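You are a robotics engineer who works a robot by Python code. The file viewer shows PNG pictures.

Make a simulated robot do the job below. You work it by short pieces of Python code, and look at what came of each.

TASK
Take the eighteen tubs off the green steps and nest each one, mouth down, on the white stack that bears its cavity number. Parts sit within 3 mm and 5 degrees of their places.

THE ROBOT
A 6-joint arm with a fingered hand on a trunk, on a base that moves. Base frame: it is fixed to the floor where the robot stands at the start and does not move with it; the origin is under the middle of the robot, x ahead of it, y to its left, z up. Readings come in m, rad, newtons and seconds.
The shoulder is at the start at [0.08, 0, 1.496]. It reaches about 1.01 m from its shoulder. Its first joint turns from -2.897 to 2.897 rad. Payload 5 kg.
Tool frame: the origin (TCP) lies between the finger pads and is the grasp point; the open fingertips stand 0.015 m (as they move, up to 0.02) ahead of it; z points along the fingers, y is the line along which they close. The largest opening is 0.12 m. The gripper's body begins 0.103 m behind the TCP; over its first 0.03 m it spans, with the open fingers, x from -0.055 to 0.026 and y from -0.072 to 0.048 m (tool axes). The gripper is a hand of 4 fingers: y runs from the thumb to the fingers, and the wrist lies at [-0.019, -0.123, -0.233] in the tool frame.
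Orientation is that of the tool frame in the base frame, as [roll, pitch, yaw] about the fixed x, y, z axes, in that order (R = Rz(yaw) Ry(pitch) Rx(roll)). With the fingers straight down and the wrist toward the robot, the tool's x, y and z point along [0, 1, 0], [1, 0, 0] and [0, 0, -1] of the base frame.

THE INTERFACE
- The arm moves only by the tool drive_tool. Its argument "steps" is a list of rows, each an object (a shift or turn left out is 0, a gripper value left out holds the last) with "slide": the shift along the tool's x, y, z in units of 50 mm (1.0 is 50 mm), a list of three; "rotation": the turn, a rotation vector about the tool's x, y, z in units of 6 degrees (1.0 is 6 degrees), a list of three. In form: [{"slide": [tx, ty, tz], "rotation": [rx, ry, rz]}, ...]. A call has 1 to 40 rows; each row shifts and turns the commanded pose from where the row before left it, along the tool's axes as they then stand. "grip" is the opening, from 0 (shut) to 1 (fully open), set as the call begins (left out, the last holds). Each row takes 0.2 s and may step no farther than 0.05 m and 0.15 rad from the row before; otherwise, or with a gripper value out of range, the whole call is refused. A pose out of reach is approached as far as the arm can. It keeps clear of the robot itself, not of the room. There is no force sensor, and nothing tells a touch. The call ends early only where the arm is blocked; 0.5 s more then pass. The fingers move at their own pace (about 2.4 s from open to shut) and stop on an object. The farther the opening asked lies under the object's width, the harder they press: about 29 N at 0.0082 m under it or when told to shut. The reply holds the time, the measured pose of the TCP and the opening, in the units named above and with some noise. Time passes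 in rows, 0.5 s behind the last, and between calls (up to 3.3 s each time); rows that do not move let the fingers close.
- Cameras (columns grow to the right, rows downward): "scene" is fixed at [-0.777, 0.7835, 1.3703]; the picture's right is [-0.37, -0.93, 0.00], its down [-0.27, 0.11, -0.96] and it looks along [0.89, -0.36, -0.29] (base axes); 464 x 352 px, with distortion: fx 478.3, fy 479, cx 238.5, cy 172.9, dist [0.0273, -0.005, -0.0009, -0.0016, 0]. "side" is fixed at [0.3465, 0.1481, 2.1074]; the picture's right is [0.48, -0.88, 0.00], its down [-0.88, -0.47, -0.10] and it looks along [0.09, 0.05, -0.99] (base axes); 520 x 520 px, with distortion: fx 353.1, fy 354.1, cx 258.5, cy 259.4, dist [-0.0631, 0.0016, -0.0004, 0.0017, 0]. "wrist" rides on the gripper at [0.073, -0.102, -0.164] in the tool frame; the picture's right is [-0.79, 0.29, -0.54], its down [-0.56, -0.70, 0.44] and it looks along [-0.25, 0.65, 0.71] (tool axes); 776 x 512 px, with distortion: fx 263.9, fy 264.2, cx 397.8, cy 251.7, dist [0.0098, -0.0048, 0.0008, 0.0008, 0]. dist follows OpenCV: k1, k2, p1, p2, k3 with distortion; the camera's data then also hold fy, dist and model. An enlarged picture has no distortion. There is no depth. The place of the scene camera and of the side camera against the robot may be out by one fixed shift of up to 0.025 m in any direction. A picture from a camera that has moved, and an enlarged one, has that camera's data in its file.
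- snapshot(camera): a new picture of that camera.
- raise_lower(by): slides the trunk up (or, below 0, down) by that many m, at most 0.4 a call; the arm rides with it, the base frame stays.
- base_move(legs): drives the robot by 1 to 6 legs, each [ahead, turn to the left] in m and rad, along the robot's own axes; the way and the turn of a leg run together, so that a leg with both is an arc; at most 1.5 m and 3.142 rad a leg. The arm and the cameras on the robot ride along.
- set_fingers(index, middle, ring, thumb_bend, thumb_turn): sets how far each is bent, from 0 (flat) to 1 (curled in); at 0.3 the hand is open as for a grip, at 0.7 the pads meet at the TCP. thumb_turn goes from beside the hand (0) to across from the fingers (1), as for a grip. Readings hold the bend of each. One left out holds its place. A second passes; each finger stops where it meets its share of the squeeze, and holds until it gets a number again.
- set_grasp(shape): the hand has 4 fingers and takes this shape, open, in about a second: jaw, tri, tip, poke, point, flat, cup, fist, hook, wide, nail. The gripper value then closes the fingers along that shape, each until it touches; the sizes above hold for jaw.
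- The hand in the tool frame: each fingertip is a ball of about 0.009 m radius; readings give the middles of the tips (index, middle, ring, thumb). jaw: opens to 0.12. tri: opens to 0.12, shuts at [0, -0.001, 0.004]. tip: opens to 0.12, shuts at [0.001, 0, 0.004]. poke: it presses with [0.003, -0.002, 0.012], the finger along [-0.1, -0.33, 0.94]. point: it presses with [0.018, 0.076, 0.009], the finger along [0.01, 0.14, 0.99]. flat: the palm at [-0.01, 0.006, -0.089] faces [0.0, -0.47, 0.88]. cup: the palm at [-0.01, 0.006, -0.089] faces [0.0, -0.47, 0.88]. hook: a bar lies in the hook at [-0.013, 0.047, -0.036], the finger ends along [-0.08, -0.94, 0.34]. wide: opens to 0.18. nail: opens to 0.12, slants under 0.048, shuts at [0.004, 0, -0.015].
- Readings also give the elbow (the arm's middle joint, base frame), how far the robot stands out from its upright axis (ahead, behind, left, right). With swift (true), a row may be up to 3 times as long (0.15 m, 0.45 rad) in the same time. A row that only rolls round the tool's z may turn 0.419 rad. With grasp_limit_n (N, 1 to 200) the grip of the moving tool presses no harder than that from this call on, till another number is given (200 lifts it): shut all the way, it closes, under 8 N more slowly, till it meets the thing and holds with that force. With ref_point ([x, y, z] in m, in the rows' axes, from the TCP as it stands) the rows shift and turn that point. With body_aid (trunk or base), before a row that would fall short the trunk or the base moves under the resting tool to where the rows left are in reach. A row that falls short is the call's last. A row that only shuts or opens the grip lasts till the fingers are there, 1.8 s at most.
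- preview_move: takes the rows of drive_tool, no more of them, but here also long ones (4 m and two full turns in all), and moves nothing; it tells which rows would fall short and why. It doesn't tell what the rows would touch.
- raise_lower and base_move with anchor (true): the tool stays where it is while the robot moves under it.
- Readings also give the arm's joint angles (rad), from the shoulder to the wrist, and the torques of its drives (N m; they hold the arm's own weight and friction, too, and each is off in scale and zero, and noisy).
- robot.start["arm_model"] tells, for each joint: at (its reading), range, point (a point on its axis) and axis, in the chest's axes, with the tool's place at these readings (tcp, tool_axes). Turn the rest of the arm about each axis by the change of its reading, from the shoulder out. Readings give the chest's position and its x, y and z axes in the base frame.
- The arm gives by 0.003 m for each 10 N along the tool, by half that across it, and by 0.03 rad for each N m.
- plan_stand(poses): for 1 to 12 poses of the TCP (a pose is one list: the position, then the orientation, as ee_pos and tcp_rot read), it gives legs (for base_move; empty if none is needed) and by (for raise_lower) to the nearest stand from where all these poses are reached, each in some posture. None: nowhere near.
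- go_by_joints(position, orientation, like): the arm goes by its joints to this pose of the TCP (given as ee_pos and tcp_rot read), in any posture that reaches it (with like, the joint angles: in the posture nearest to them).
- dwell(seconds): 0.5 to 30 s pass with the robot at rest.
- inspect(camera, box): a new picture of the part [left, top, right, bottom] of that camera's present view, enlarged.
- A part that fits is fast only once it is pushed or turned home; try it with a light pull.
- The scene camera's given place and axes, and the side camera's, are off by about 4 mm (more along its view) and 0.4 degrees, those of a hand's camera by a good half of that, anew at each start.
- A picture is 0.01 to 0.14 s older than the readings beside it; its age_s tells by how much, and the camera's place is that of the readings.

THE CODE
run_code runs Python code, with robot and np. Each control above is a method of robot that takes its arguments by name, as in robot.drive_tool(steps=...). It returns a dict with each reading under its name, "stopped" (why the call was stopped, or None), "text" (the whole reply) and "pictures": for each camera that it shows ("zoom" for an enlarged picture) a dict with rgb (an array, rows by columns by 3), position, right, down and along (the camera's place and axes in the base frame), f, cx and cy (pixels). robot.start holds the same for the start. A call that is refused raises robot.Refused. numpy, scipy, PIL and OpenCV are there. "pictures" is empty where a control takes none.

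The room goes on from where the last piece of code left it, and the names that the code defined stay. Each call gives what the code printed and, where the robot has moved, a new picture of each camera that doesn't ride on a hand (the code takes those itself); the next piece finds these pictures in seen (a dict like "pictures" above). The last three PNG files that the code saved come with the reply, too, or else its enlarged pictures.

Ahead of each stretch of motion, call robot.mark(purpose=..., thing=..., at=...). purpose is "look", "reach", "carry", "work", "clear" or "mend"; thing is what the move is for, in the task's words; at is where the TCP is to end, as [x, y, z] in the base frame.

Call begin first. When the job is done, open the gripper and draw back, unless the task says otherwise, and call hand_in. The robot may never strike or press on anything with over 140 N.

Request:
begin()

```text
The code runs in /workdir/runs/start0.
time_s: 0.0
ee_pos: [0.6933, 0.1738, 1.1499]
tcp_rot: [-3.141, 0.0, 1.57]
grip_width: 0.1198
shape: jaw
bend: [0.3, 0.3, 0.3, 0.3, 0.97]
fingertips: [[0.0083, 0.0676, 0.0043], [-0.0139, 0.07, 0.0054], [-0.0357, 0.0687, 0.0002], [0.0001, -0.0693, 0.0024]]
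joint angles: [-0.304, 0.552, 0.0, 1.805, -0.183, -1.73, 0.216]
joint torques: [1.65, 22.59, 0.07, 8.69, 0.14, 1.84, -0.01]
elbow: [0.3169, 0.074, 1.1703]
trunk travel left (down, up): [-0.775, 0.065]
robot x, y, heading: [-0.0011, -0.0004, -0.002]
stands out: [0.785, 0.296, 0.338, 0.338]
chest position: [-0.0006, 0.0005, 1.4965]
chest axes: [[1.0, 0.0, -0.0001], [0.0, 1.0, -0.0001], [0.0001, 0.0001, 1.0]]
at 0 s; pictures: scene, side
```

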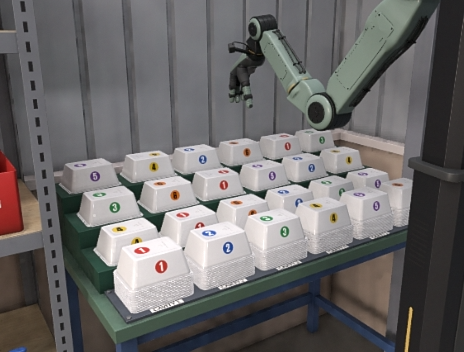

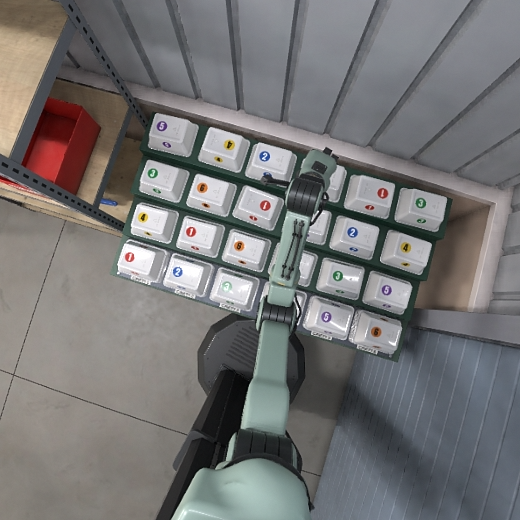

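```python
from PIL import Image
import json
print(robot.start.keys())
print(robot.start['arm_model'])
print(robot.start['text'])
for k,v in robot.start['pictures'].items():
    print(k,{a:b for a,b in v.items() if a!='rgb'})
def save(p,name):
    Image.fromarray(np.asarray(p['rgb']).astype(np.uint8)).save(name)
r=robot.inspect(camera='scene',box=[40,110,420,340])
print(r['text'])
z=r['pictures']['zoom']; print({a:b for a,b in z.items() if a!='rgb'}, z['rgb'].shape)
save(z,'a.png')
r=robot.inspect(camera='side',box=[100,90,460,370])
z2=r['pictures']['zoom']; print({a:b for a,b in z2.items() if a!='rgb'}, z2['rgb'].shape)
save(z2,'b.png')
r=robot.snapshot(camera='wrist')
w=r['pictures']['wrist'];print({a:b for a,b in w.items() if a!='rgb'})
save(w,'c.png')
```

```text
dict_keys(['stopped', 'text', 'time_s', 'ee_pos', 'tcp_rot', 'grip_width', 'shape', 'bend', 'fingertips', 'joint angles', 'joint torques', 'elbow', 'trunk travel left (down, up)', 'robot x, y, heading', 'stands out', 'chest position', 'chest axes', 'pictures', 'arm_model'])
{'at': [-0.30386, 0.55135, 0.0, 1.80502, -0.18309, -1.73032, 0.21642], 'range': [[-2.86234, 2.86234], [-1.15192, 2.16421], [0.0, 0.0], [0.03491, 2.56563], [-2.86234, 2.86234], [-2.00713, 2.00713], [-3.00197, 3.00197]], 'point': [[0.0798, -0.0001, 0.1051], [0.0798, -0.0001, 0.0001], [0.1409, 0.0191, -0.104], [0.3148, 0.0736, -0.3264], [0.4143, 0.1048, -0.2769], [0.5702, 0.1537, -0.1134], [0.6123, 0.1537, -0.1693]], 'axis': [[0.0001, 0.0001, -1.0], [0.2992, -0.9542, 0.0], [0.0, 0.0, 0.0], [0.2992, -0.9542, 0.0], [0.6746, 0.2115, 0.7073], [0.1713, -0.9768, 0.1287], [0.6018, 0.0003, -0.7987]], 'slides': [False, False, False, False, False, False, False], 'tcp': [0.6931, 0.1732, -0.3464], 'tool_axes': [[0.0002, 1.0, 0.0005], [1.0, -0.0002, -0.0001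], [-0.0001, 0.0005, -1.0]]}
time_s: 0.0
ee_pos: [0.6933, 0.1738, 1.1499]
tcp_rot: [-3.141, 0.0, 1.57]
grip_width: 0.1198
shape: jaw
bend: [0.3, 0.3, 0.3, 0.3, 0.97]
fingertips: [[0.0083, 0.0676, 0.0043], [-0.0139, 0.07, 0.0054], [-0.0357, 0.0687, 0.0002], [0.0001, -0.0693, 0.0024]]
joint angles: [-0.304, 0.552, 0.0, 1.805, -0.183, -1.73, 0.216]
joint torques: [1.65, 22.59, 0.07, 8.69, 0.14, 1.84, -0.01]
elbow: [0.3169, 0.074, 1.1703]
trunk travel left (down, up): [-0.775, 0.065]
robot x, y, heading: [-0.0011, -0.0004, -0.002]
stands out: [0.785, 0.296, 0.338, 0.338]
chest position: [-0.0006, 0.0005, 1.4965]
chest axes: [[1.0, 0.0, -0.0001], [0.0, 1.0, -0.0001], [0.0001, 0.0001, 1.0]]
scene {'position': array([-0.777 ,  0.7835,  1.3703]), 'right': array([-0.373 , -0.9278,  0.    ]), 'down': array([-0.2656,  0.1068, -0.9581]), 'along': array([ 0.889 , -0.3574, -0.2863]), 'f': 478.3, 'cx': 238.5, 'cy': 172.9, 'fy': 479.0, 'dist': array([ 0.0273, -0.005 , -0.0009, -0.0016,  0.    ]), 'model': 'radial', 'age_s': 0.089}
wrist {'position': array([0.5914, 0.2463, 1.3129]), 'right': array([ 0.2884, -0.7897,  0.5415]), 'down': array([-0.6996, -0.5599, -0.4439]), 'along': array([ 0.6537, -0.2508, -0.714 ]), 'f': 263.9, 'cx': 397.8, 'cy': 251.7, 'fy': 264.2, 'dist': array([ 0.0098, -0.0048,  0.0008,  0.0008,  0.    ]), 'model': 'radial', 'age_s': 0.091}
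side {'position': array([0.3465, 0.1481, 2.1074]), 'right': array([ 0.4761, -0.8794,  0.    ]), 'down': array([-0.875 , -0.4737, -0.1002]), 'along': array([ 0.0881,  0.0477, -0.995 ]), 'f': 353.1, 'cx': 258.5, 'cy': 259.4, 'fy': 354.1, 'dist': array([-0.0631,  0.0016, -0.0004,  0.0017,  0.    ]), 'model': 'radial', 'age_s': 0.098}
1.23 times; it has an f, cx and cy of its own
{'position': array([-0.777 ,  0.7835,  1.3703]), 'right': array([-0.373 , -0.9278,  0.    ]), 'down': array([-0.2656,  0.1068, -0.9581]), 'along': array([ 0.889 , -0.3574, -0.2863]), 'f': 586.6, 'cx': 241.7, 'cy': 132.3, 'age_s': 0.089} (354, 464, 3)
{'position': array([0.3465, 0.1481, 2.1074]), 'right': array([ 0.4761, -0.8794,  0.    ]), 'down': array([-0.875 , -0.4737, -0.1002]), 'along': array([ 0.0881,  0.0477, -0.995 ]), 'f': 493.6, 'cx': 228.7, 'cy': 302.9, 'age_s': 0.098} (520, 520, 3)
{'position': array([0.5914, 0.2463, 1.3129]), 'right': array([ 0.2884, -0.7897,  0.5415]), 'down': array([-0.6996, -0.5599, -0.4439]), 'along': array([ 0.6537, -0.2508, -0.714 ]), 'f': 263.9, 'cx': 397.8, 'cy': 251.7, 'fy': 264.2, 'dist': array([ 0.0098, -0.0048,  0.0008,  0.0008,  0.    ]), 'model': 'radial', 'age_s': 0.091}
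at 0 s; pictures: a.png, b.png, c.png
```

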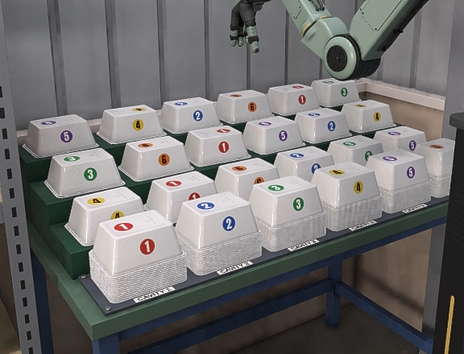

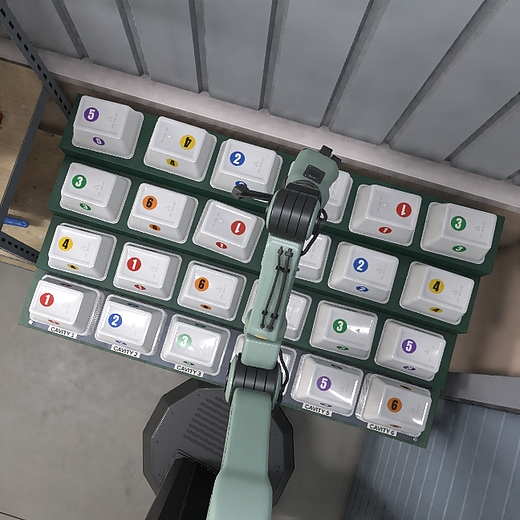

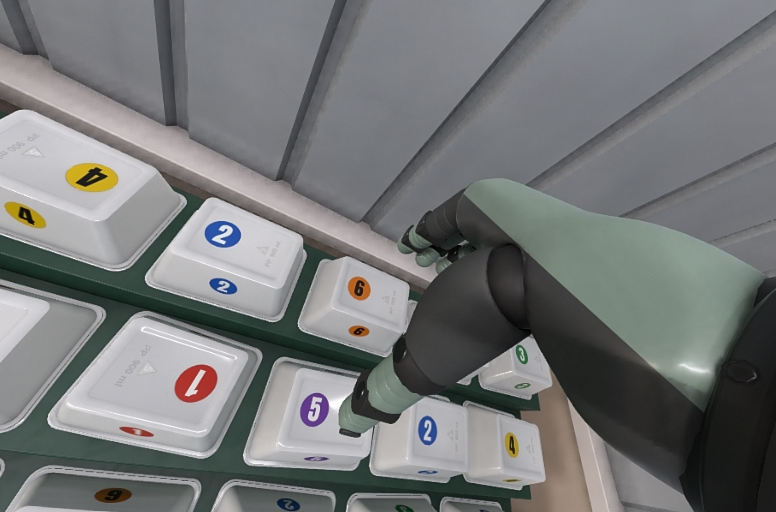

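```python
def zoom(cam,box,name=None,scale=1):
    r=robot.inspect(camera=cam,box=list(box)); z=r['pictures']['zoom']
    if name:
        im=Image.fromarray(np.asarray(z['rgb']).astype(np.uint8))
        if scale!=1: im=im.resize((int(im.width*scale),int(im.height*scale)),Image.BICUBIC)
        im.save(name)
    return z
Z={}
Z['sc1']=zoom('scene',[70,205,230,325],'a.png',2)
Z['sd1']=zoom('side',[105,195,225,315],'b.png',2)
Z['sd2']=zoom('side',[130,100,250,220],'c.png',2)
for k,z in Z.items(): print(k,z['f'],z['cx'],z['cy'],z['rgb'].shape)
```

```text
sc1 1393.7 488.4 -90.2 (354, 464, 3)
sd1 1498.4 662.4 278.8 (520, 520, 3)
sd2 1488.8 555.7 685.6 (520, 520, 3)
at 0 s; pictures: a.png, b.png, c.png
```

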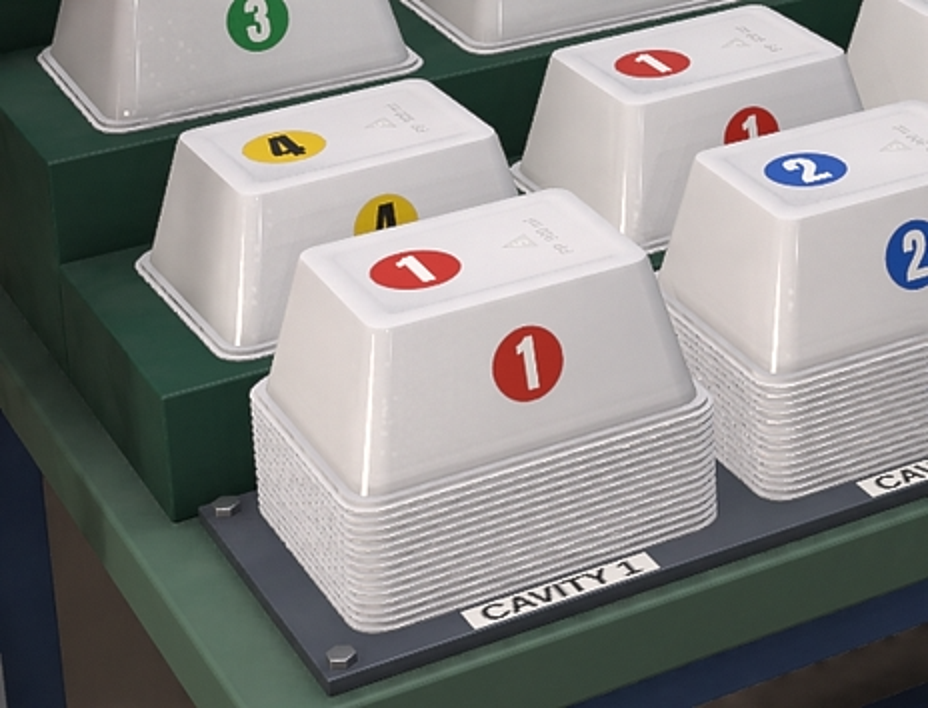

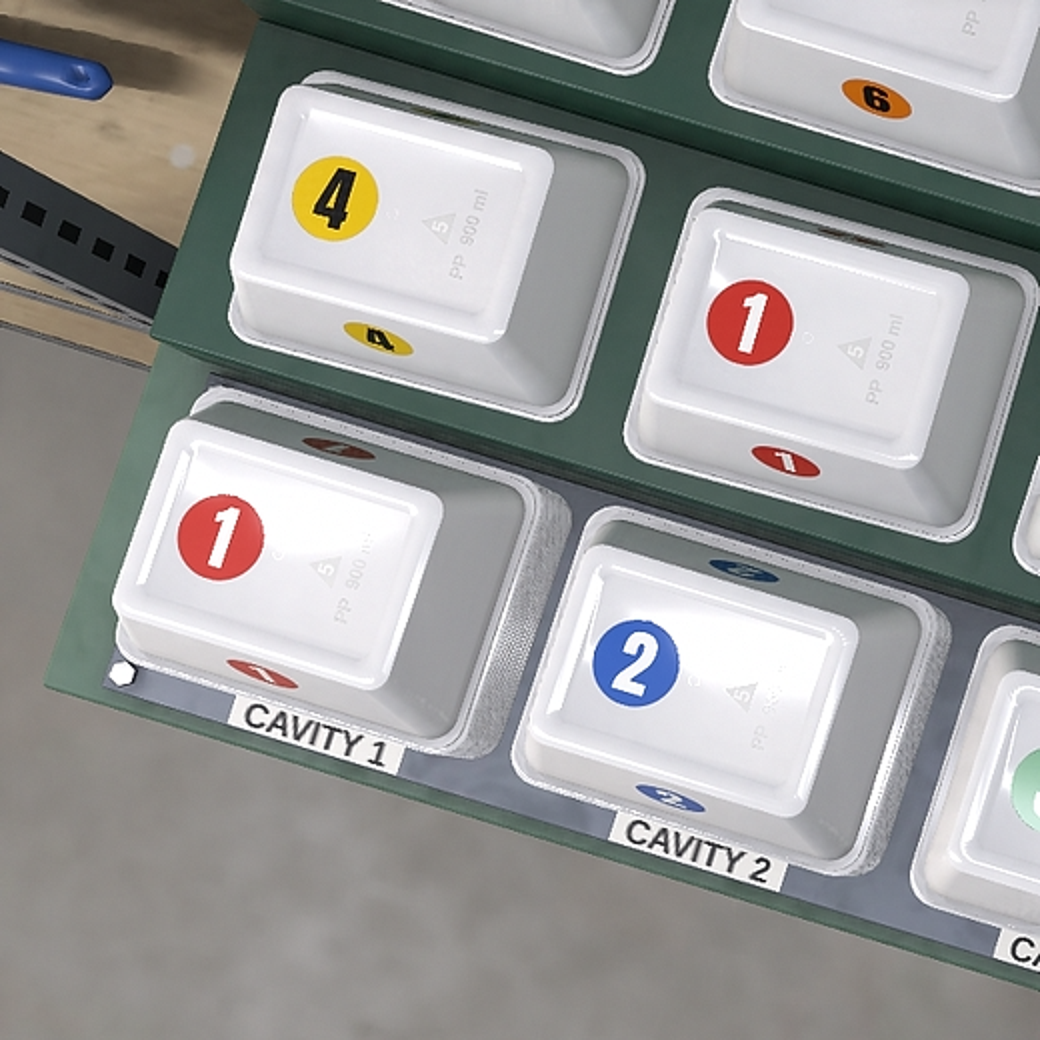

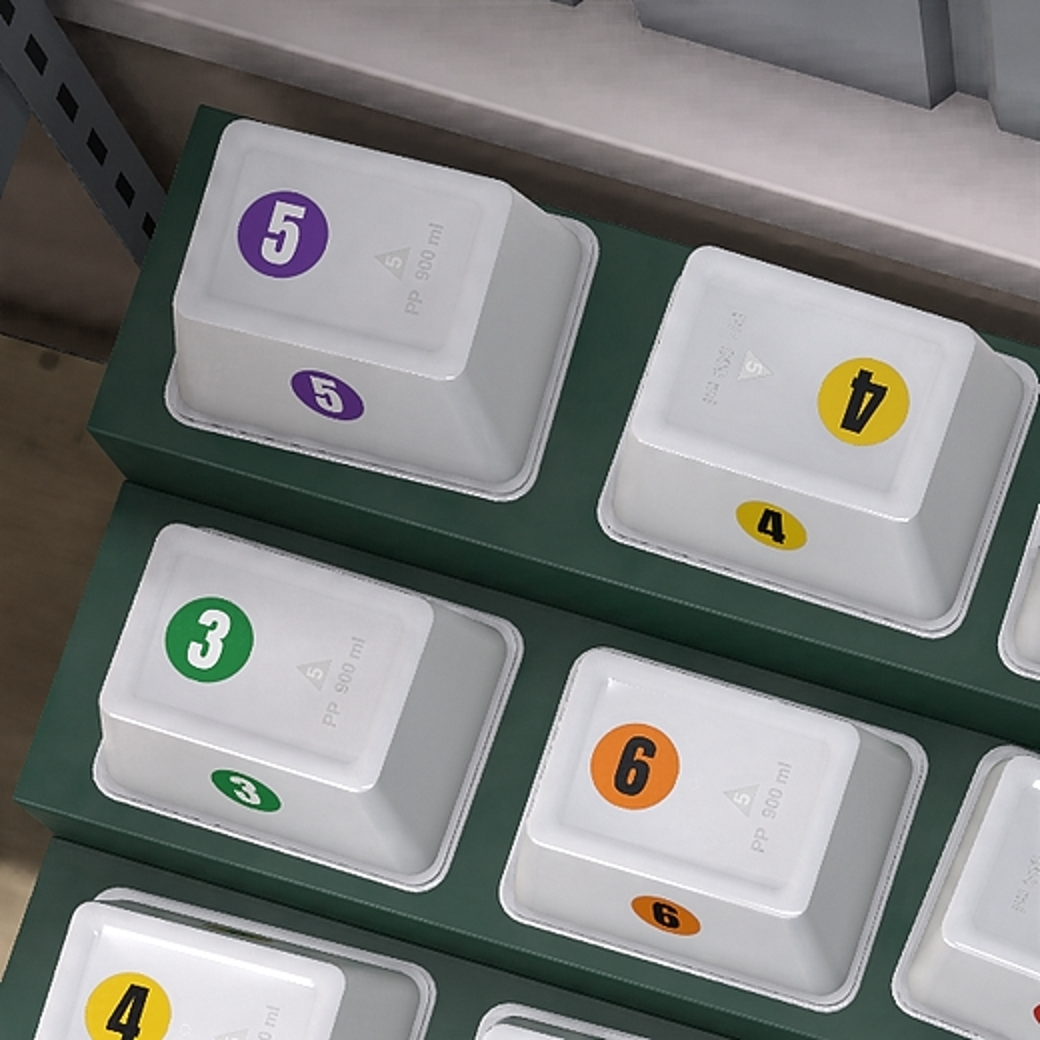

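```python
import cv2, pickle, time
def mosaic(cam,box,S=4,tile=None):
    base=robot.start['pictures'][cam]; H,W=base['rgb'].shape[:2]
    tw,th=W/S,H/S
    l,t,r_,b=box
    nx=int(np.ceil((r_-l-tw)/(tw*0.85)))+1; ny=int(np.ceil((b-t-th)/(th*0.85)))+1
    tiles=[]
    for y0 in np.linspace(t,b-th,max(ny,1)):
        for x0 in np.linspace(l,r_-tw,max(nx,1)):
            z=robot.inspect(camera=cam,box=[int(x0),int(y0),int(x0+tw),int(y0+th)])['pictures']['zoom']
            tiles.append(z)
    F=base['f']*S
    ex=[]
    for z in tiles:
        h,w=z['rgb'].shape[:2]
        ex.append([(0-z['cx'])/z['f'],(0-z['cy'])/z['f'],(w-1-z['cx'])/z['f'],(h-1-z['cy'])/z['f']])
    ex=np.array(ex); x0,y0=ex[:,:2].min(0); x1,y1=ex[:,2:].max(0)
    cx=-x0*F; cy=-y0*F; w=int((x1-x0)*F); h=int((y1-y0)*F)
    acc=np.zeros((h,w,3),np.float32); wt=np.zeros((h,w),np.float32)
    for z in tiles:
        s=F/z['f']; M=np.array([[s,0,cx-s*z['cx']],[0,s,cy-s*z['cy']]])
        hh,ww=z['rgb'].shape[:2]
        m=np.minimum(np.minimum(np.arange(ww),np.arange(ww)[::-1])[None,:],np.minimum(np.arange(hh),np.arange(hh)[::-1])[:,None]).astype(np.float32)
        m=np.clip(m-2,0,30)
        mw=cv2.warpAffine(m,M,(w,h))
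        acc+=cv2.warpAffine(z['rgb'].astype(np.float32),M,(w,h),flags=cv2.INTER_CUBIC)*mw[...,None]; wt+=mw
    img=np.clip(acc/np.maximum(wt,1e-6)[...,None],0,255).astype(np.uint8)
    z=tiles[0]
    return dict(rgb=img,position=z['position'],right=z['right'],down=z['down'],along=z['along'],f=F,cx=cx,cy=cy)
t0=time.time()
M0={}
M0['side']=mosaic('side',[100,95,465,370],5)
M0['scene']=mosaic('scene',[45,115,425,345],5)
M0['wrist']=mosaic('wrist',[0,90,580,512],3)
print(time.time()-t0)
for k,n in zip(M0,'abc'):
    save(M0[k],n+'.png'); print(k,M0[k]['rgb'].shape,M0[k]['f'],M0[k]['cx'],M0[k]['cy'])
pickle.dump(M0,open('M0.pkl','wb'))
```

```text
33.85724496841431
side (1423, 1884, 3) 1765.5 817.403707213076 851.8340955590323
scene (1148, 1893, 3) 2391.5 964.2275611588877 291.7098889587262
wrist (1292, 1767, 3) 791.6999999999999 1223.961343655688 495.3733384853168
at 0 s; pictures: a.png, b.png, c.png
```

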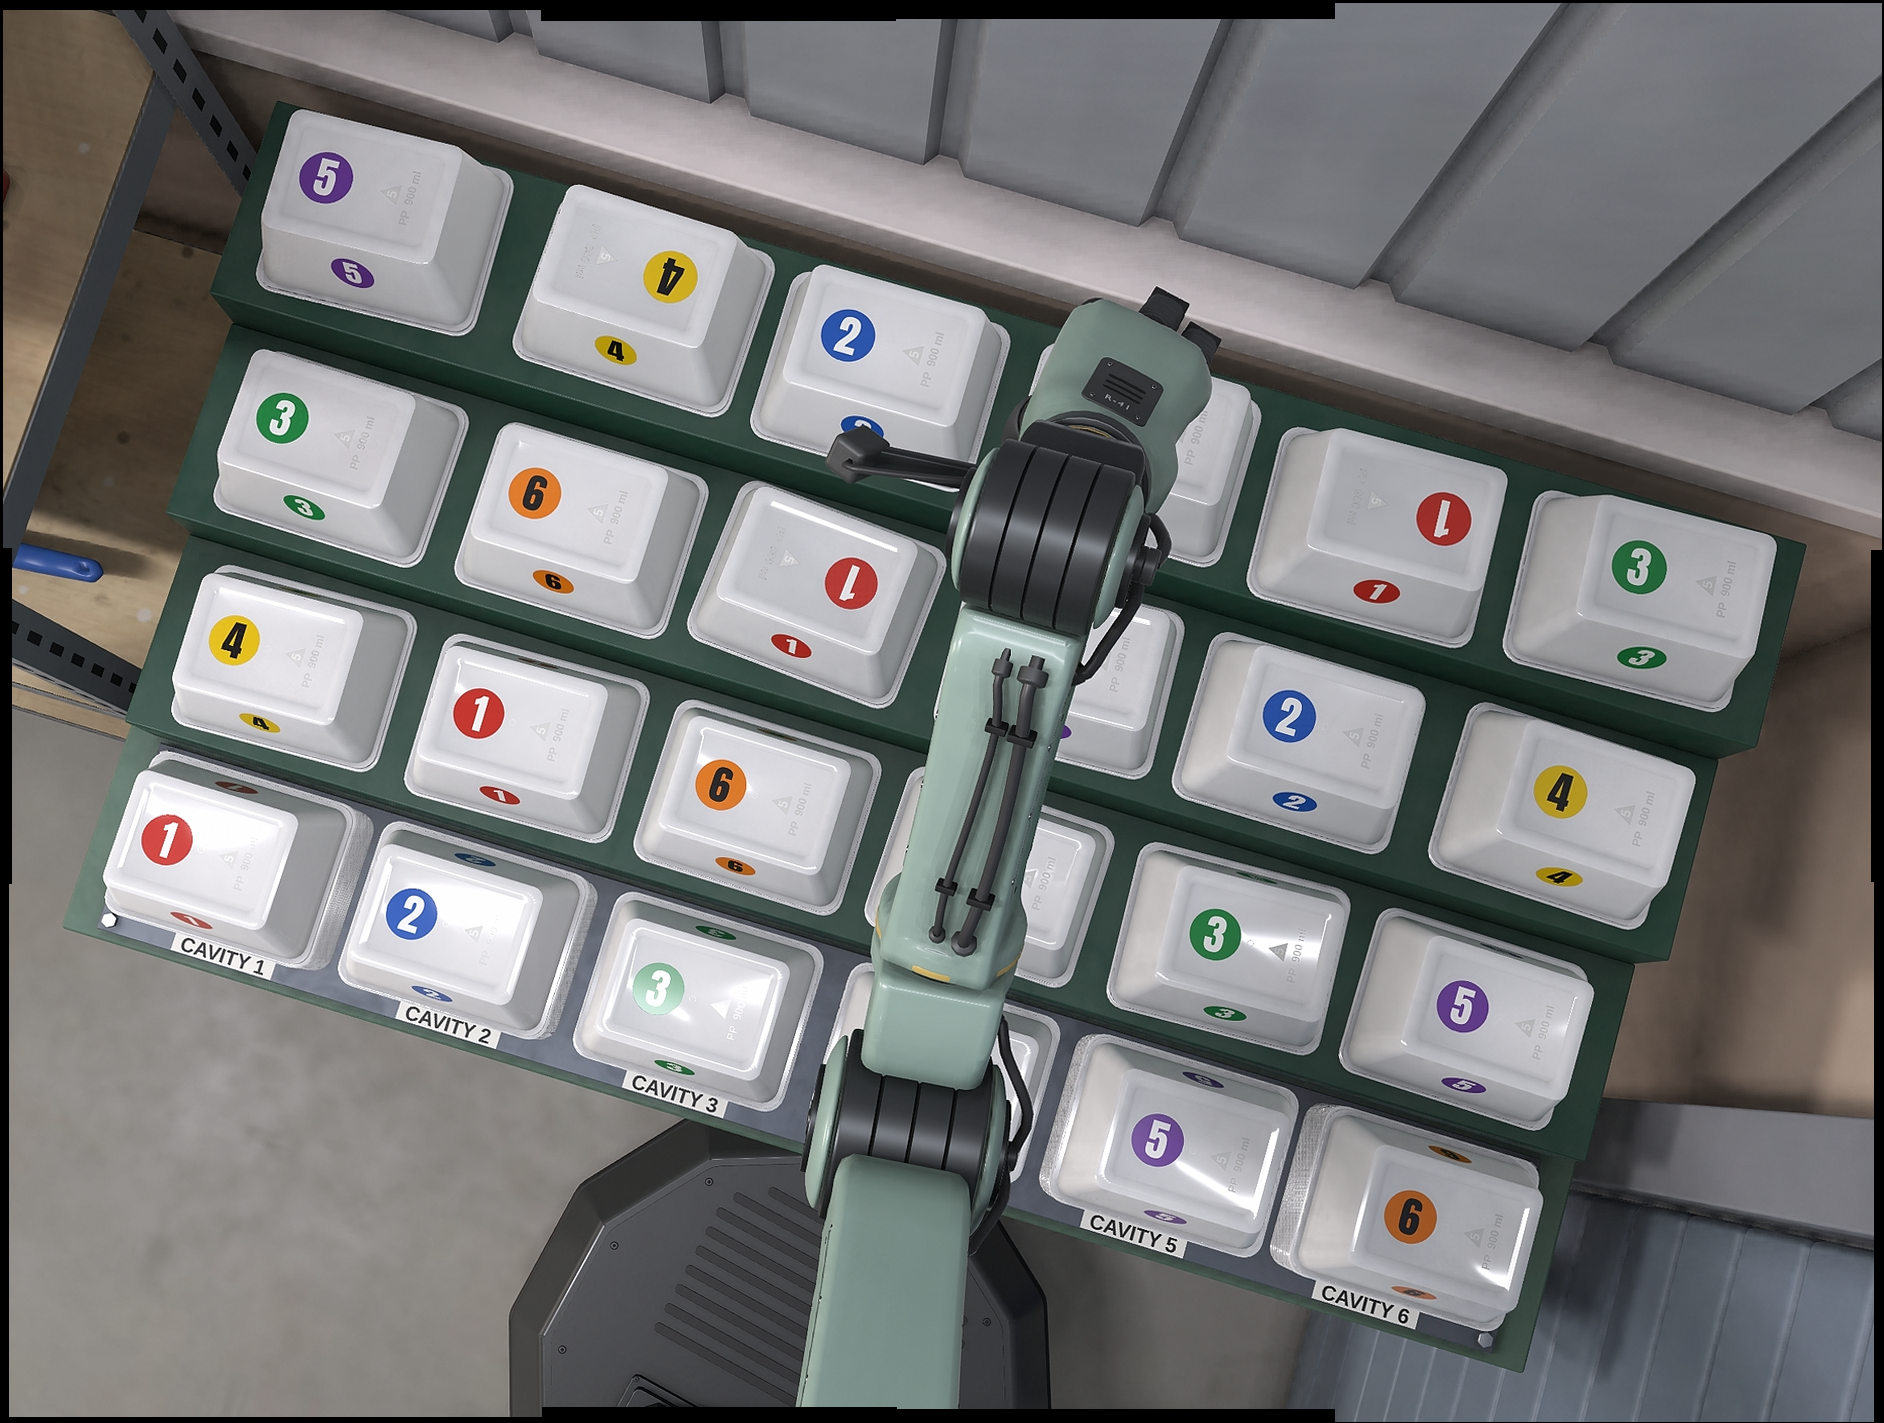

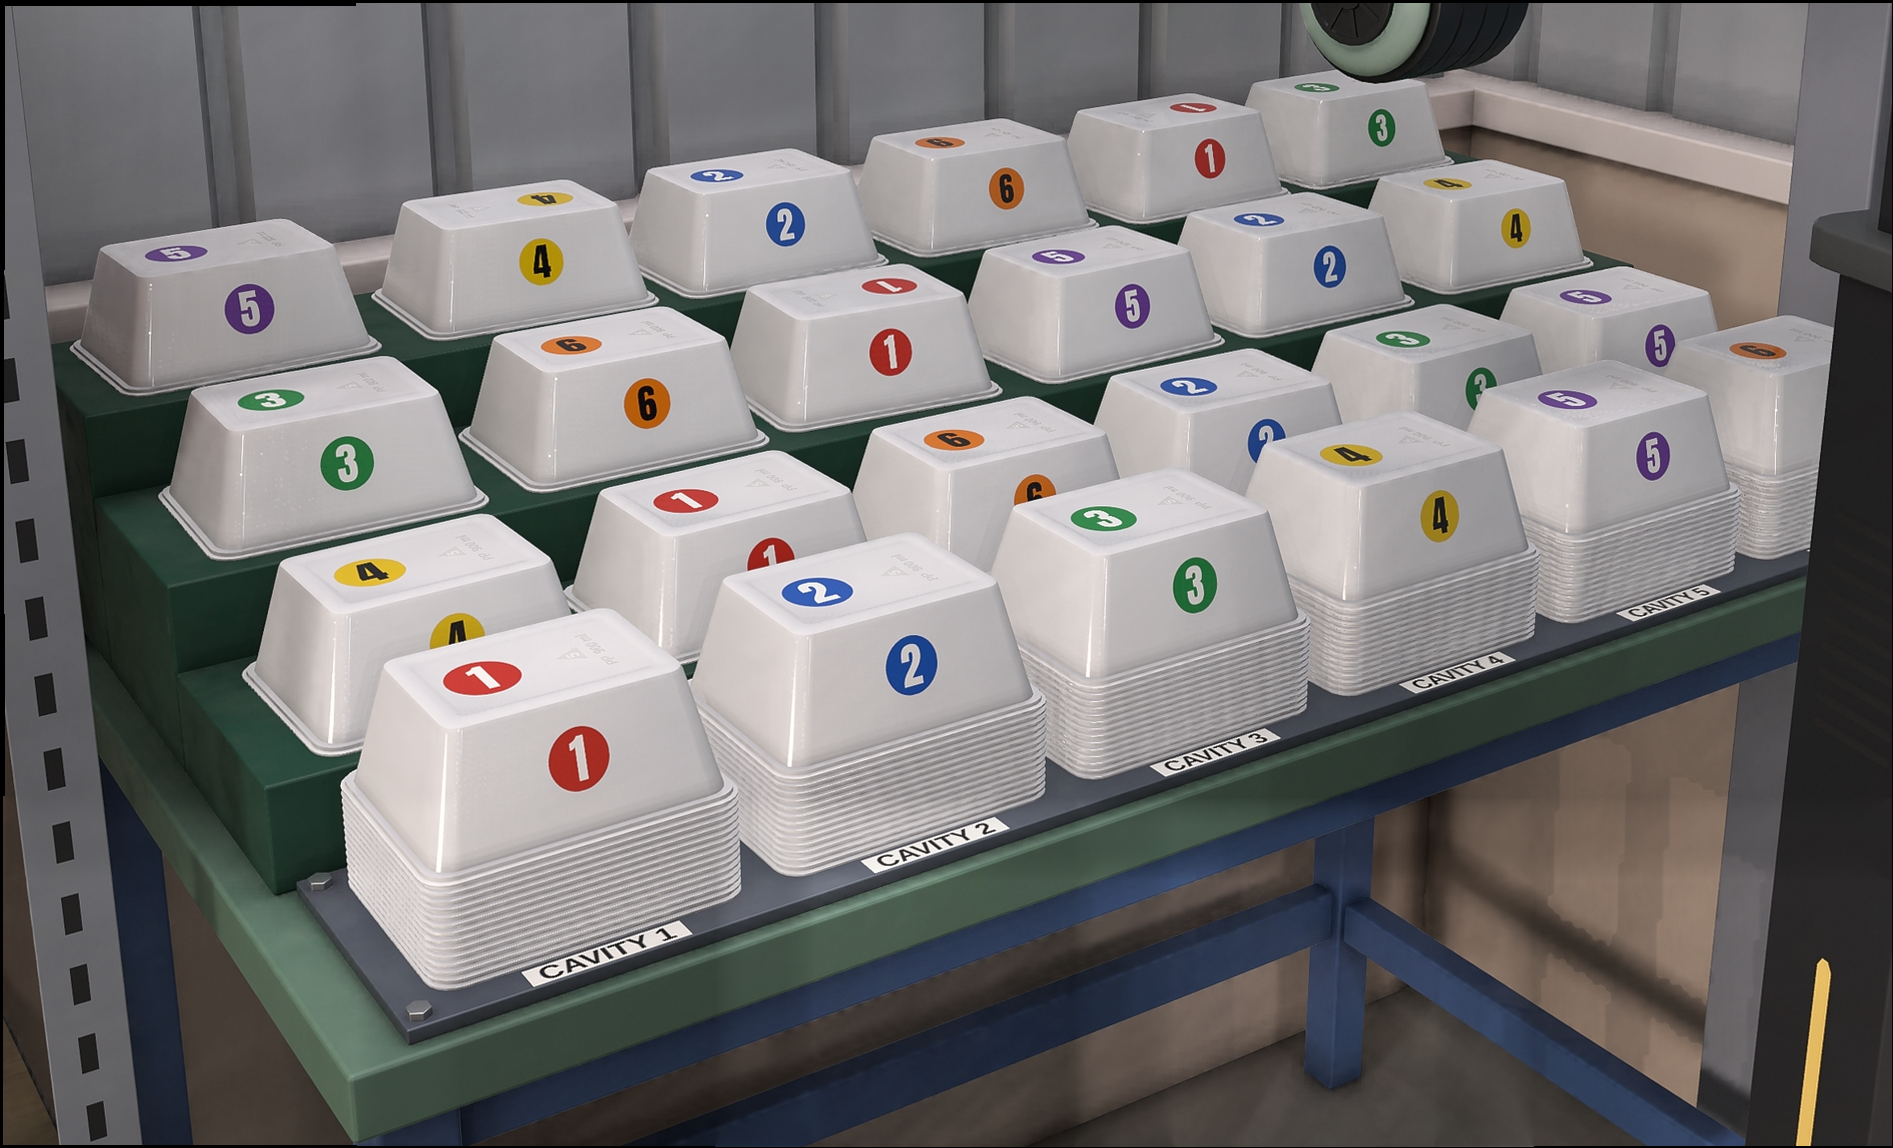

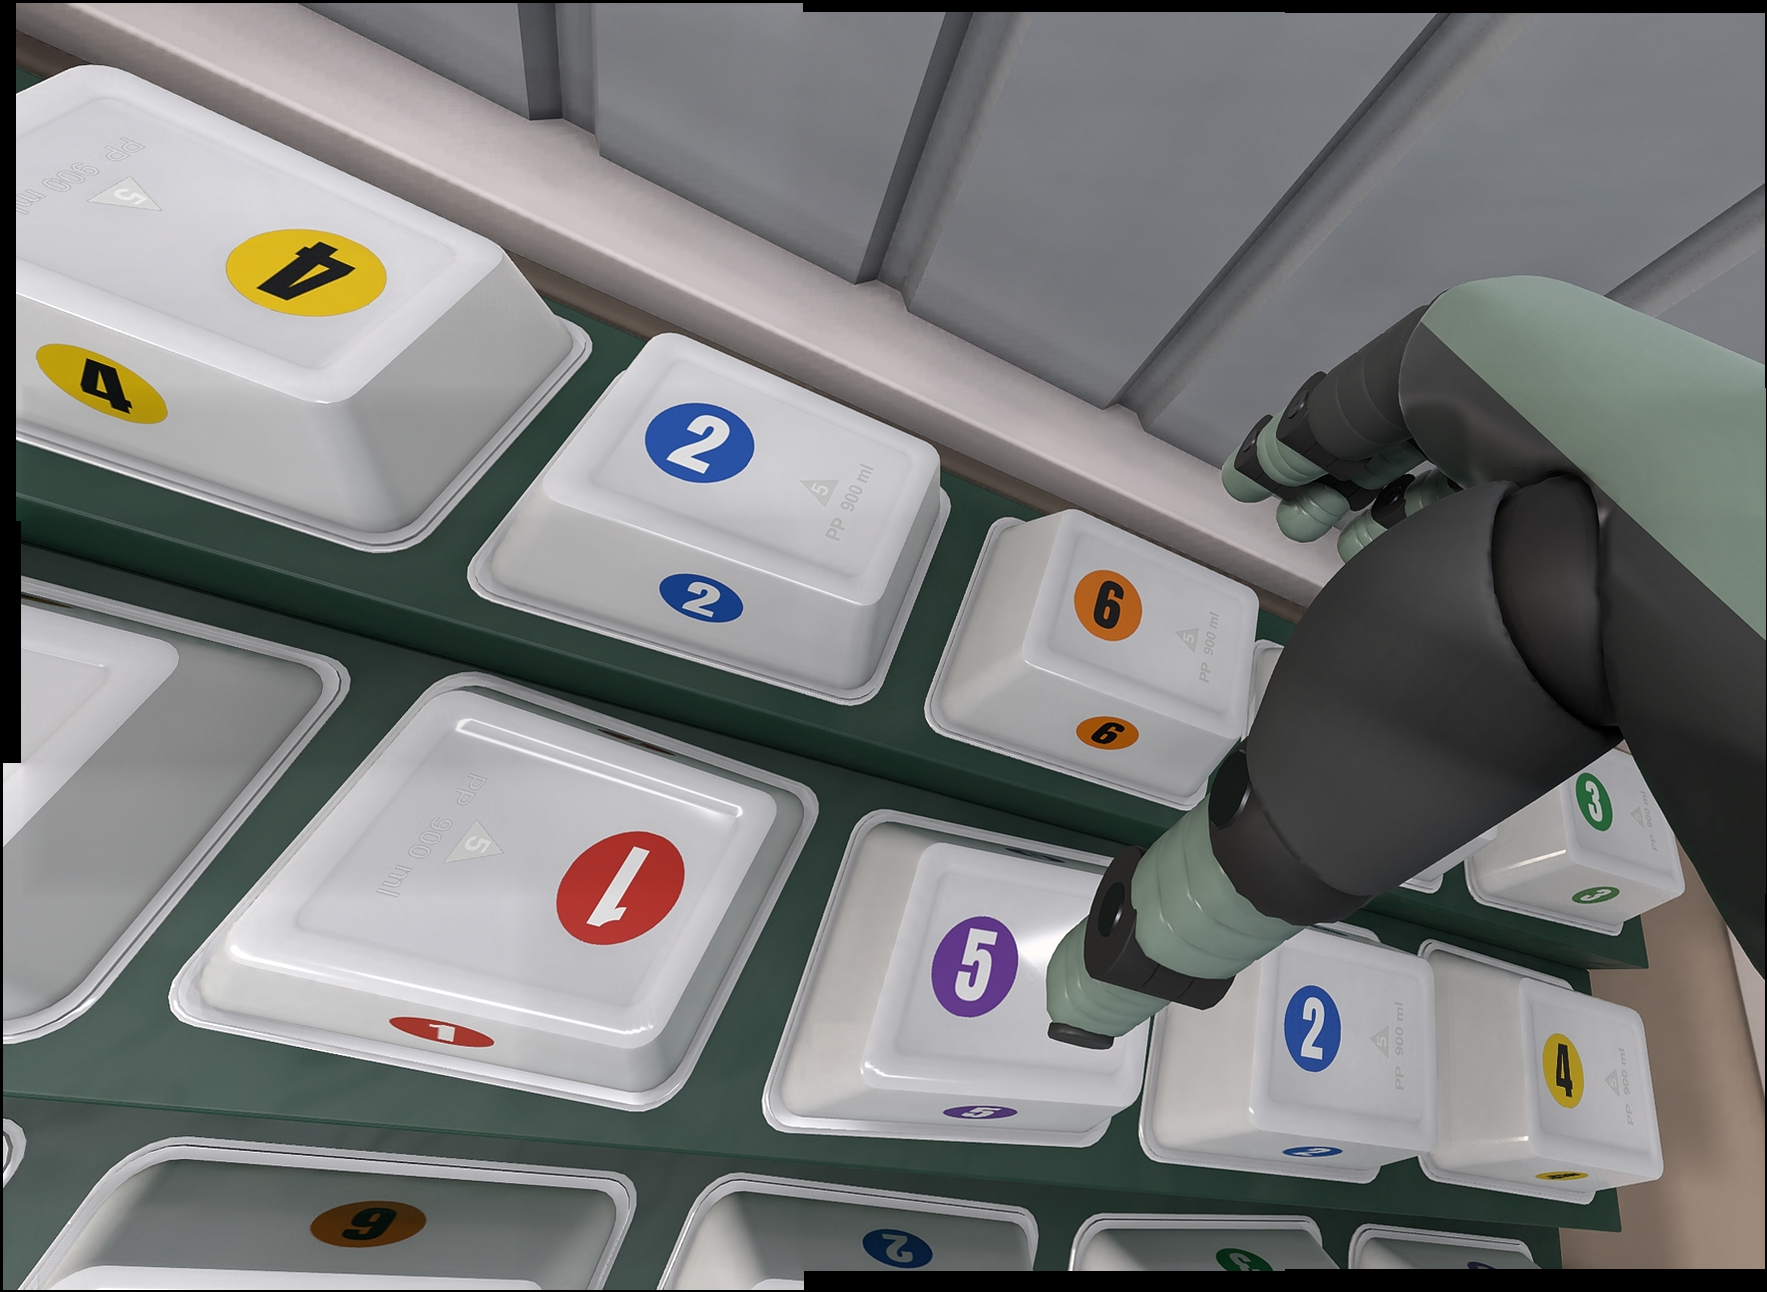

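```python
from scipy.optimize import least_squares
from scipy.spatial.transform import Rotation as Rot
NUM={(0,c):c+1 for c in range(6)}
for r_,row in {1:[4,1,6,2,3,5],2:[3,6,1,5,2,4],3:[5,4,2,6,1,3]}.items():
    for c,n in enumerate(row): NUM[(r_,c)]=n
FLIP={(3,1),(3,4),(2,2)}
def sticker(img,p,R=110):
    x,y=int(p[0]),int(p[1]); x0,y0=max(x-R,0),max(y-R,0)
    sub=img[y0:y+R,x0:x+R].astype(np.float32)
    ch=sub.max(2)-sub.min(2)
    ch=cv2.GaussianBlur(ch,(0,0),0.8)
    yy,xx=np.mgrid[:ch.shape[0],:ch.shape[1]]
    near=(xx-(x-x0))**2+(yy-(y-y0))**2<(0.3*R)**2
    hi=np.percentile(ch[near],97); th=(hi+6)/2
    m=(ch>th*0.95).astype(np.uint8)
    n,lab,st,cen=cv2.connectedComponentsWithStats(m)
    ids=[i for i in range(1,n) if st[i,4]>30 and (near&(lab==i)).any()]
    mm=np.isin(lab,ids)
    pts=np.argwhere(mm)[:,::-1].astype(np.int32)
    hull=cv2.convexHull(pts); f=np.zeros(mm.shape,np.uint8); cv2.fillConvexPoly(f,hull,1)
    cs,_=cv2.findContours(f,cv2.RETR_EXTERNAL,cv2.CHAIN_APPROX_NONE)
    c=cs[0][:,0].astype(np.float32)+[x0,y0]
    e=cv2.fitEllipse(c.astype(np.float32))
    return np.array(e[0]),e,c
g={'side':{
 (3,0,'t'):(326,177),(3,1,'t'):(670,276),(3,2,'t'):(848,335),(3,4,'t'):(1443,518),(3,5,'t'):(1639,567),
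 (2,0,'t'):(282,418),(2,1,'t'):(535,492),(2,2,'t'):(851,583),(2,4,'t'):(1289,716),(2,5,'t'):(1560,791),
 (1,0,'t'):(234,640),(1,1,'t'):(478,713),(1,2,'t'):(720,784),(1,4,'t'):(1215,934),(1,5,'t'):(1463,1006),
 (0,0,'t'):(167,839),(0,1,'t'):(411,914),(0,2,'t'):(658,988),(0,4,'t'):(1157,1140),(0,5,'t'):(1410,1216),
 (3,0,'s'):(352,273),(3,1,'s'):(615,350),(3,4,'s'):(1376,591),(3,5,'s'):(1641,657),
 (2,0,'s'):(304,507),(2,1,'s'):(553,581),(2,2,'s'):(791,646),(2,4,'s'):(1294,802),(2,5,'s'):(1559,877),
 (0,0,'s'):(191,919),(0,1,'s'):(432,993),(0,2,'s'):(674,1067),(0,4,'s'):(1165,1217)},
 'scene':{
 (3,0,'t'):(176,253),(3,1,'t'):(545,199),(3,2,'t'):(716,176),(3,3,'t'):(940,143),(3,4,'t'):(1192,107),(3,5,'t'):(1316,88),
 (2,0,'t'):(270,400),(2,1,'t'):(571,345),(2,2,'t'):(889,286),(2,3,'t'):(1058,257),(2,4,'t'):(1258,219),(2,5,'t'):(1447,184),
 (1,0,'t'):(370,572),(1,1,'t'):(686,501),(1,2,'t'):(954,440),(1,3,'t'):(1188,386),(1,4,'t'):(1402,339),(1,5,'t'):(1585,297),
 (0,0,'t'):(482,677),(0,1,'t'):(817,591),(0,2,'t'):(1103,518),(0,3,'t'):(1351,455),(0,4,'t'):(1567,400),(0,5,'t'):(1758,351),
 (3,0,'s'):(249,308),(3,1,'s'):(541,261),(3,2,'s'):(785,224),(3,3,'s'):(1006,188),(3,4,'s'):(1209,159),(3,5,'s'):(1381,127),
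 (2,0,'s'):(347,463),(2,1,'s'):(647,403),(2,2,'s'):(890,352),(2,3,'s'):(1132,306),(2,4,'s'):(1329,267),(2,5,'s'):(1516,228),
 (0,0,'s'):(578,758),(0,1,'s'):(911,664),(0,2,'s'):(1194,585),(0,3,'s'):(1440,516),(0,4,'s'):(1652,455)},
 'wrist':{
 (3,1,'t'):(306,272),(3,2,'t'):(699,442),(3,3,'t'):(1108,605),(3,5,'t'):(1594,801),(2,2,'t'):(620,887),(2,3,'t'):(974,966),(2,4,'t'):(1312,1028),(2,5,'t'):(1563,1071),
 (3,1,'s'):(101,383),(3,2,'s'):(701,598),(3,3,'s'):(1107,733),(3,5,'s'):(1596,895),(2,2,'s'):(441,1032),(2,3,'s'):(979,1112),(2,4,'s'):(1312,1152)}}
obs={}
for cam,n in zip(g,'abc'):
    im=M0[cam]['rgb'].copy(); obs[cam]={}
    for k,p in g[cam].items():
        try:
            c,e,_=sticker(M0[cam]['rgb'],p,110 if cam=='wrist' else 60)
            obs[cam][k]=c
            if np.linalg.norm(c-p)>2: print(cam,k,c.round(1),p,np.round(e[1],1))
            cv2.ellipse(im,e,(0,255,255),1)
        except Exception as ex: print(cam,k,ex)
def proj(P,c,d=None):
    R=np.array([c['right'],c['down'],c['along']]); pos=np.array(c['position'])
    if d is not None:
        R=R@Rot.from_rotvec(d[3:6]).as_matrix().T; pos=pos+d[:3]
    q=(np.asarray(P)-pos)@R.T
    return np.stack([q[...,0]/q[...,2]*c['f']+c['cx'],q[...,1]/q[...,2]*c['f']+c['cy']],-1)
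def ray(p,c,d=None):
    R=np.array([c['right'],c['down'],c['along']]); pos=np.array(c['position'])
    if d is not None:
        R=R@Rot.from_rotvec(d[3:6]).as_matrix().T; pos=pos+d[:3]
    v=np.array([(p[0]-c['cx'])/c['f'],(p[1]-c['cy'])/c['f'],1])@R
    return pos,v/np.linalg.norm(v)
def tri(rs):
    A=sum(np.eye(3)-np.outer(v,v) for o,v in rs); b=sum((np.eye(3)-np.outer(v,v))@o for o,v in rs)
    return np.linalg.solve(A,b)
keys=sorted({k for c in obs for k in obs[c] if sum(k in obs[cc] for cc in obs)>=2})
P0=np.array([tri([ray(obs[c][k],M0[c]) for c in obs if k in obs[c]]) for k in keys])
cams=['side','scene','wrist']
def unpack(x):
    sh=x[:3]; D={c:x[3+6*i:9+6*i].copy() for i,c in enumerate(cams)}
    D['side'][:3]+=sh; D['scene'][:3]+=sh
    return D,x[21:].reshape(-1,3)
def res(x):
    D,P=unpack(x); out=[]
    for c in cams:
        ii=[i for i,k in enumerate(keys) if k in obs[c]]
        out.append(((proj(P[ii],M0[c],D[c])-np.array([obs[c][keys[i]] for i in ii]))/(0.5 if c!='wrist' else 1.0)).ravel())
    out.append(x[:3]/0.015)
    for i,c in enumerate(cams):
        s=1 if c!='wrist' else 0.55
        out.append(x[3+6*i:6+6*i]/(0.003*s)); out.append(x[6+6*i:9+6*i]/(0.005*s))
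    return np.concatenate(out)
s=least_squares(res,np.r_[np.zeros(21),P0.ravel()],loss='soft_l1',x_scale=0.001)
D,P=unpack(s.x); print(s.cost,s.x[:3]); print(D)
for k,p in zip(keys,P): print(k,p.round(4),[ (proj(p,M0[c],D[c])-obs[c][k]).round(1) for c in cams if k in obs[c]])
```

```text
5.926385751994626 [-0.01370516 -0.00852005  0.00797582]
{'side': array([-0.01355398, -0.007604  ,  0.00792575,  0.00205909, -0.00435327,
       -0.00158523]), 'scene': array([-0.01427064, -0.00979381,  0.00830962,  0.00225257, -0.00095669,
        0.00303071]), 'wrist': array([ 1.22764563e-04,  8.97740296e-05, -8.53243202e-05, -8.62690418e-04,
        8.72306960e-04, -2.28772323e-03])}
(0, 0, 's') [0.195  0.5727 0.8596] [array([0.1, 0.1]), array([-0.1, -0. ])]
(0, 0, 't') [0.2386 0.607  0.8868] [array([-0., -0.]), array([0., 0.])]
(0, 1, 's') [0.2312 0.396  0.8589] [array([-0.2, -0.2]), array([0.2, 0. ])]
(0, 1, 't') [0.2745 0.4306 0.8865] [array([0., 0.]), array([-0., -0.])]
(0, 2, 's') [0.2672 0.2198 0.8586] [array([-0.1, -0.2]), array([0.2, 0. ])]
(0, 2, 't') [0.3111 0.254  0.8858] [array([0.2, 0.3]), array([-0.2, -0. ])]
(0, 4, 's') [ 0.3393 -0.1332  0.8579] [array([0., 0.]), array([-0.,  0.])]
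(0, 4, 't') [ 0.3829 -0.099   0.885 ] [array([0. , 0.1]), array([-0.1,  0. ])]
(0, 5, 't') [ 0.419  -0.2755  0.8846] [array([-0., -0.]), array([ 0., -0.])]
(1, 0, 't') [0.3839 0.6373 0.887 ] [array([-0., -0.]), array([0., 0.])]
(1, 1, 't') [0.4202 0.4591 0.8867] [array([0., 0.]), array([-0., -0.])]
(1, 2, 't') [0.4569 0.2843 0.8862] [array([-0., -0.]), array([0., 0.])]
(1, 4, 't') [ 0.5283 -0.0695  0.8852] [array([-0., -0.]), array([ 0., -0.])]
(1, 5, 't') [ 0.5651 -0.2435  0.8849] [array([-0., -0.]), array([ 0., -0.])]
(2, 0, 's') [0.488  0.6327 0.9099] [array([-0.1, -0.1]), array([0.2, 0.1])]
(2, 0, 't') [0.5321 0.6665 0.9372] [array([0.1, 0.1]), array([-0.1, -0. ])]
(2, 1, 's') [0.5246 0.4534 0.9095] [array([0.1, 0.1]), array([-0.1, -0. ])]
(2, 1, 't') [0.5684 0.4876 0.9368] [array([0.1, 0.1]), array([-0.1, -0. ])]
(2, 2, 's') [0.5638 0.2853 0.9089] [array([ 0.2, -0.3]), array([0. , 0.1]), array([-0.2,  0.3])]
(2, 2, 't') [0.6157 0.2668 0.9364] [array([-0.1,  0.2]), array([ 0.1, -0. ]), array([-0. , -0.5])]
(2, 3, 's') [0.5974 0.0999 0.9086] [array([ 0., -0.]), array([-0.1, -0.1])]
(2, 3, 't') [0.639 0.136 0.936] [array([ 0., -0.]), array([-0., -0.])]
(2, 4, 's') [ 0.6324 -0.0722  0.9083] [array([ 0.1, -0.1]), array([-0., -0.]), array([-0.3,  0.3])]
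(2, 4, 't') [ 0.6758 -0.0378  0.9355] [array([-0.1,  0. ]), array([0.1, 0. ]), array([ 0.2, -0.3])]
(2, 5, 's') [ 0.6722 -0.2557  0.9078] [array([-0., -0.]), array([ 0., -0.])]
(2, 5, 't') [ 0.7167 -0.2224  0.935 ] [array([0.1, 0.2]), array([-0.3,  0.1]), array([ 0.4, -0. ])]
(3, 0, 's') [0.6392 0.6655 0.9602] [array([-0.1, -0.1]), array([0.1, 0. ])]
(3, 0, 't') [0.6812 0.7018 0.9875] [array([0.1, 0.1]), array([-0.1, -0.1])]
(3, 1, 's') [0.677  0.4814 0.9598] [array([ 0. , -0.3]), array([-0.1, -0.1]), array([-0. ,  1.1])]
(3, 1, 't') [0.7301 0.466  0.9869] [array([-0.3,  0.2]), array([0.1, 0. ]), array([ 0.3, -0.4])]
(3, 2, 's') [0.7081 0.308  0.9592] [array([-0.1, -0. ]), array([0.1, 0.2])]
(3, 2, 't') [0.7508 0.3428 0.9865] [array([-0. ,  0.1]), array([0.1, 0.1]), array([ 0.1, -0.5])]
(3, 3, 's') [0.7444 0.1305 0.9588] [array([ 0.1, -0. ]), array([-0.1, -0.1])]
(3, 3, 't') [0.7874 0.1646 0.9863] [array([-0.,  0.]), array([0., 0.])]
(3, 4, 's') [ 0.7728 -0.0478  0.9584] [array([-0.1, -0.1]), array([0.1, 0. ])]
(3, 4, 't') [ 0.8269 -0.0605  0.9855] [array([-0., -0.]), array([0., 0.])]
(3, 5, 's') [ 0.8165 -0.2238  0.9579] [array([ 0. , -0.1]), array([ 0.1, -0. ]), array([-0.3,  0.3])]
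(3, 5, 't') [ 0.8587 -0.1877  0.9851] [array([0.1, 0.2]), array([-0.2, -0. ]), array([ 0. , -0.1])]
at 0 s; pictures: none, as the robot has not moved
```

```python
def res2(x):
    D,P=unpack(x[:-3]); z0,dz,ds=x[-3:]
    zz=np.array([z0+dz*max(k[0]-1,0)-(ds if k[2]=='s' else 0) for k in keys])
    w=np.array([0.0002 if k[0]>0 else 0.001 for k in keys])
    return np.r_[res(x[:-3]),(P[:,2]-zz)/w]
s2=least_squares(res2,np.r_[s.x,0.886,0.05,0.027],loss='soft_l1',x_scale=0.001)
D,P=unpack(s2.x[:-3]); print(s2.cost,s2.x[:3],s2.x[-3:]); print(D)
PS=dict(zip(keys,P))
a=PS[(0,5,'t')]-PS[(0,0,'t')]; TH=np.arctan2(a[0],-a[1]); print(np.degrees(TH),np.linalg.norm(a)/5)
V=np.array([np.cos(TH),np.sin(TH),0]); U=np.array([np.sin(TH),-np.cos(TH),0]); ZZ=np.array([0,0,1.])
for k,p in PS.items(): print(k,np.round([p@U,p@V,p[2]],4))
def rect(c,d,O,ex,ey,w,h,res_=0.00025):
    xs=(np.arange(int(w/res_))-w/res_/2)*res_; ys=-(np.arange(int(h/res_))-h/res_/2)*res_
    G=O+xs[None,:,None]*ex+ys[:,None,None]*ey
    m=proj(G,c,d).astype(np.float32)
    return cv2.remap(c['rgb'],m[...,0],m[...,1],cv2.INTER_CUBIC)
def grid(im,res_=0.00025,step=0.01):
    im=im.copy(); h,w=im.shape[:2]; n=int(round(step/res_))
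    for i in range(-20,21):
        for j in range(-20,21):
            cv2.drawMarker(im,(w//2+i*n,h//2+j*n),(255,0,0) if i%5==0 or j%5==0 else (0,120,255),cv2.MARKER_CROSS,5,1)
    return im
O=PS[(1,2,'t')]+0.026*U
im1=grid(rect(M0['side'],D['side'],O,U,V,0.22,0.18))
im2=grid(rect(M0['side'],D['side'],O-0.066*ZZ,U,V,0.22,0.18))
Image.fromarray(np.hstack([im1,im2])).save('a.png')
```

```text
7.022836902258907 [-0.01285901 -0.00717219  0.00787591] [0.88631959 0.05001041 0.027199  ]
{'side': array([-0.01268414, -0.00570935,  0.00816291, -0.00018278, -0.00362206,
       -0.00196441]), 'scene': array([-0.0134344 , -0.00902058,  0.00786914, -0.00034461, -0.0002974 ,
        0.00259818]), 'wrist': array([ 1.18432421e-04,  7.83821250e-05, -8.44856734e-05, -3.15523684e-03,
        8.88337069e-04, -2.77288126e-03])}
11.53246268825823 0.18009977106352887
(0, 0, 's') [-0.5212  0.3055  0.8592]
(0, 0, 't') [-0.5461  0.3551  0.8863]
(0, 1, 's') [-0.3409  0.3056  0.8589]
(0, 1, 't') [-0.3661  0.355   0.8864]
(0, 2, 's') [-0.1611  0.3056  0.8591]
(0, 2, 't') [-0.1859  0.3554  0.8861]
(0, 4, 's') [0.1992 0.3055 0.8592]
(0, 4, 't') [0.1743 0.355  0.8862]
(0, 5, 't') [0.3544 0.3551 0.8862]
(1, 0, 't') [-0.5467  0.5035  0.8863]
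(1, 1, 't') [-0.3649  0.5034  0.8864]
(1, 2, 't') [-0.1863  0.5044  0.8863]
(1, 4, 't') [0.1744 0.5033 0.8863]
(1, 5, 't') [0.3523 0.5046 0.8863]
(2, 0, 's') [-0.5214  0.6046  0.9091]
(2, 0, 't') [-0.5458  0.6546  0.9363]
(2, 1, 's') [-0.3384  0.6045  0.9091]
(2, 1, 't') [-0.3632  0.6543  0.9363]
(2, 2, 's') [-0.1659  0.6092  0.9091]
(2, 2, 't') [-0.1375  0.6564  0.9364]
(2, 3, 's') [0.0224 0.6051 0.9091]
(2, 3, 't') [-0.0047  0.6531  0.9363]
(2, 4, 's') [0.198  0.6049 0.9092]
(2, 4, 't') [0.1729 0.6543 0.9363]
(2, 5, 's') [0.3856 0.607  0.9091]
(2, 5, 't') [0.3618 0.6573 0.9363]
(3, 0, 's') [-0.5234  0.7594  0.9591]
(3, 0, 't') [-0.5506  0.8078  0.9863]
(3, 1, 's') [-0.3355  0.7595  0.9592]
(3, 1, 't') [-0.3098  0.8085  0.9864]
(3, 2, 's') [-0.1593  0.7551  0.9591]
(3, 2, 't') [-0.1849  0.8041  0.9863]
(3, 3, 's') [0.0218 0.7551 0.9591]
(3, 3, 't') [-0.003   0.8043  0.9864]
(3, 4, 's') [0.2021 0.7473 0.9591]
(3, 4, 't') [0.2253 0.7977 0.9863]
(3, 5, 's') [0.3831 0.7548 0.9591]
(3, 5, 't') [0.3561 0.8033 0.9863]
at 0 s; pictures: a.png
```

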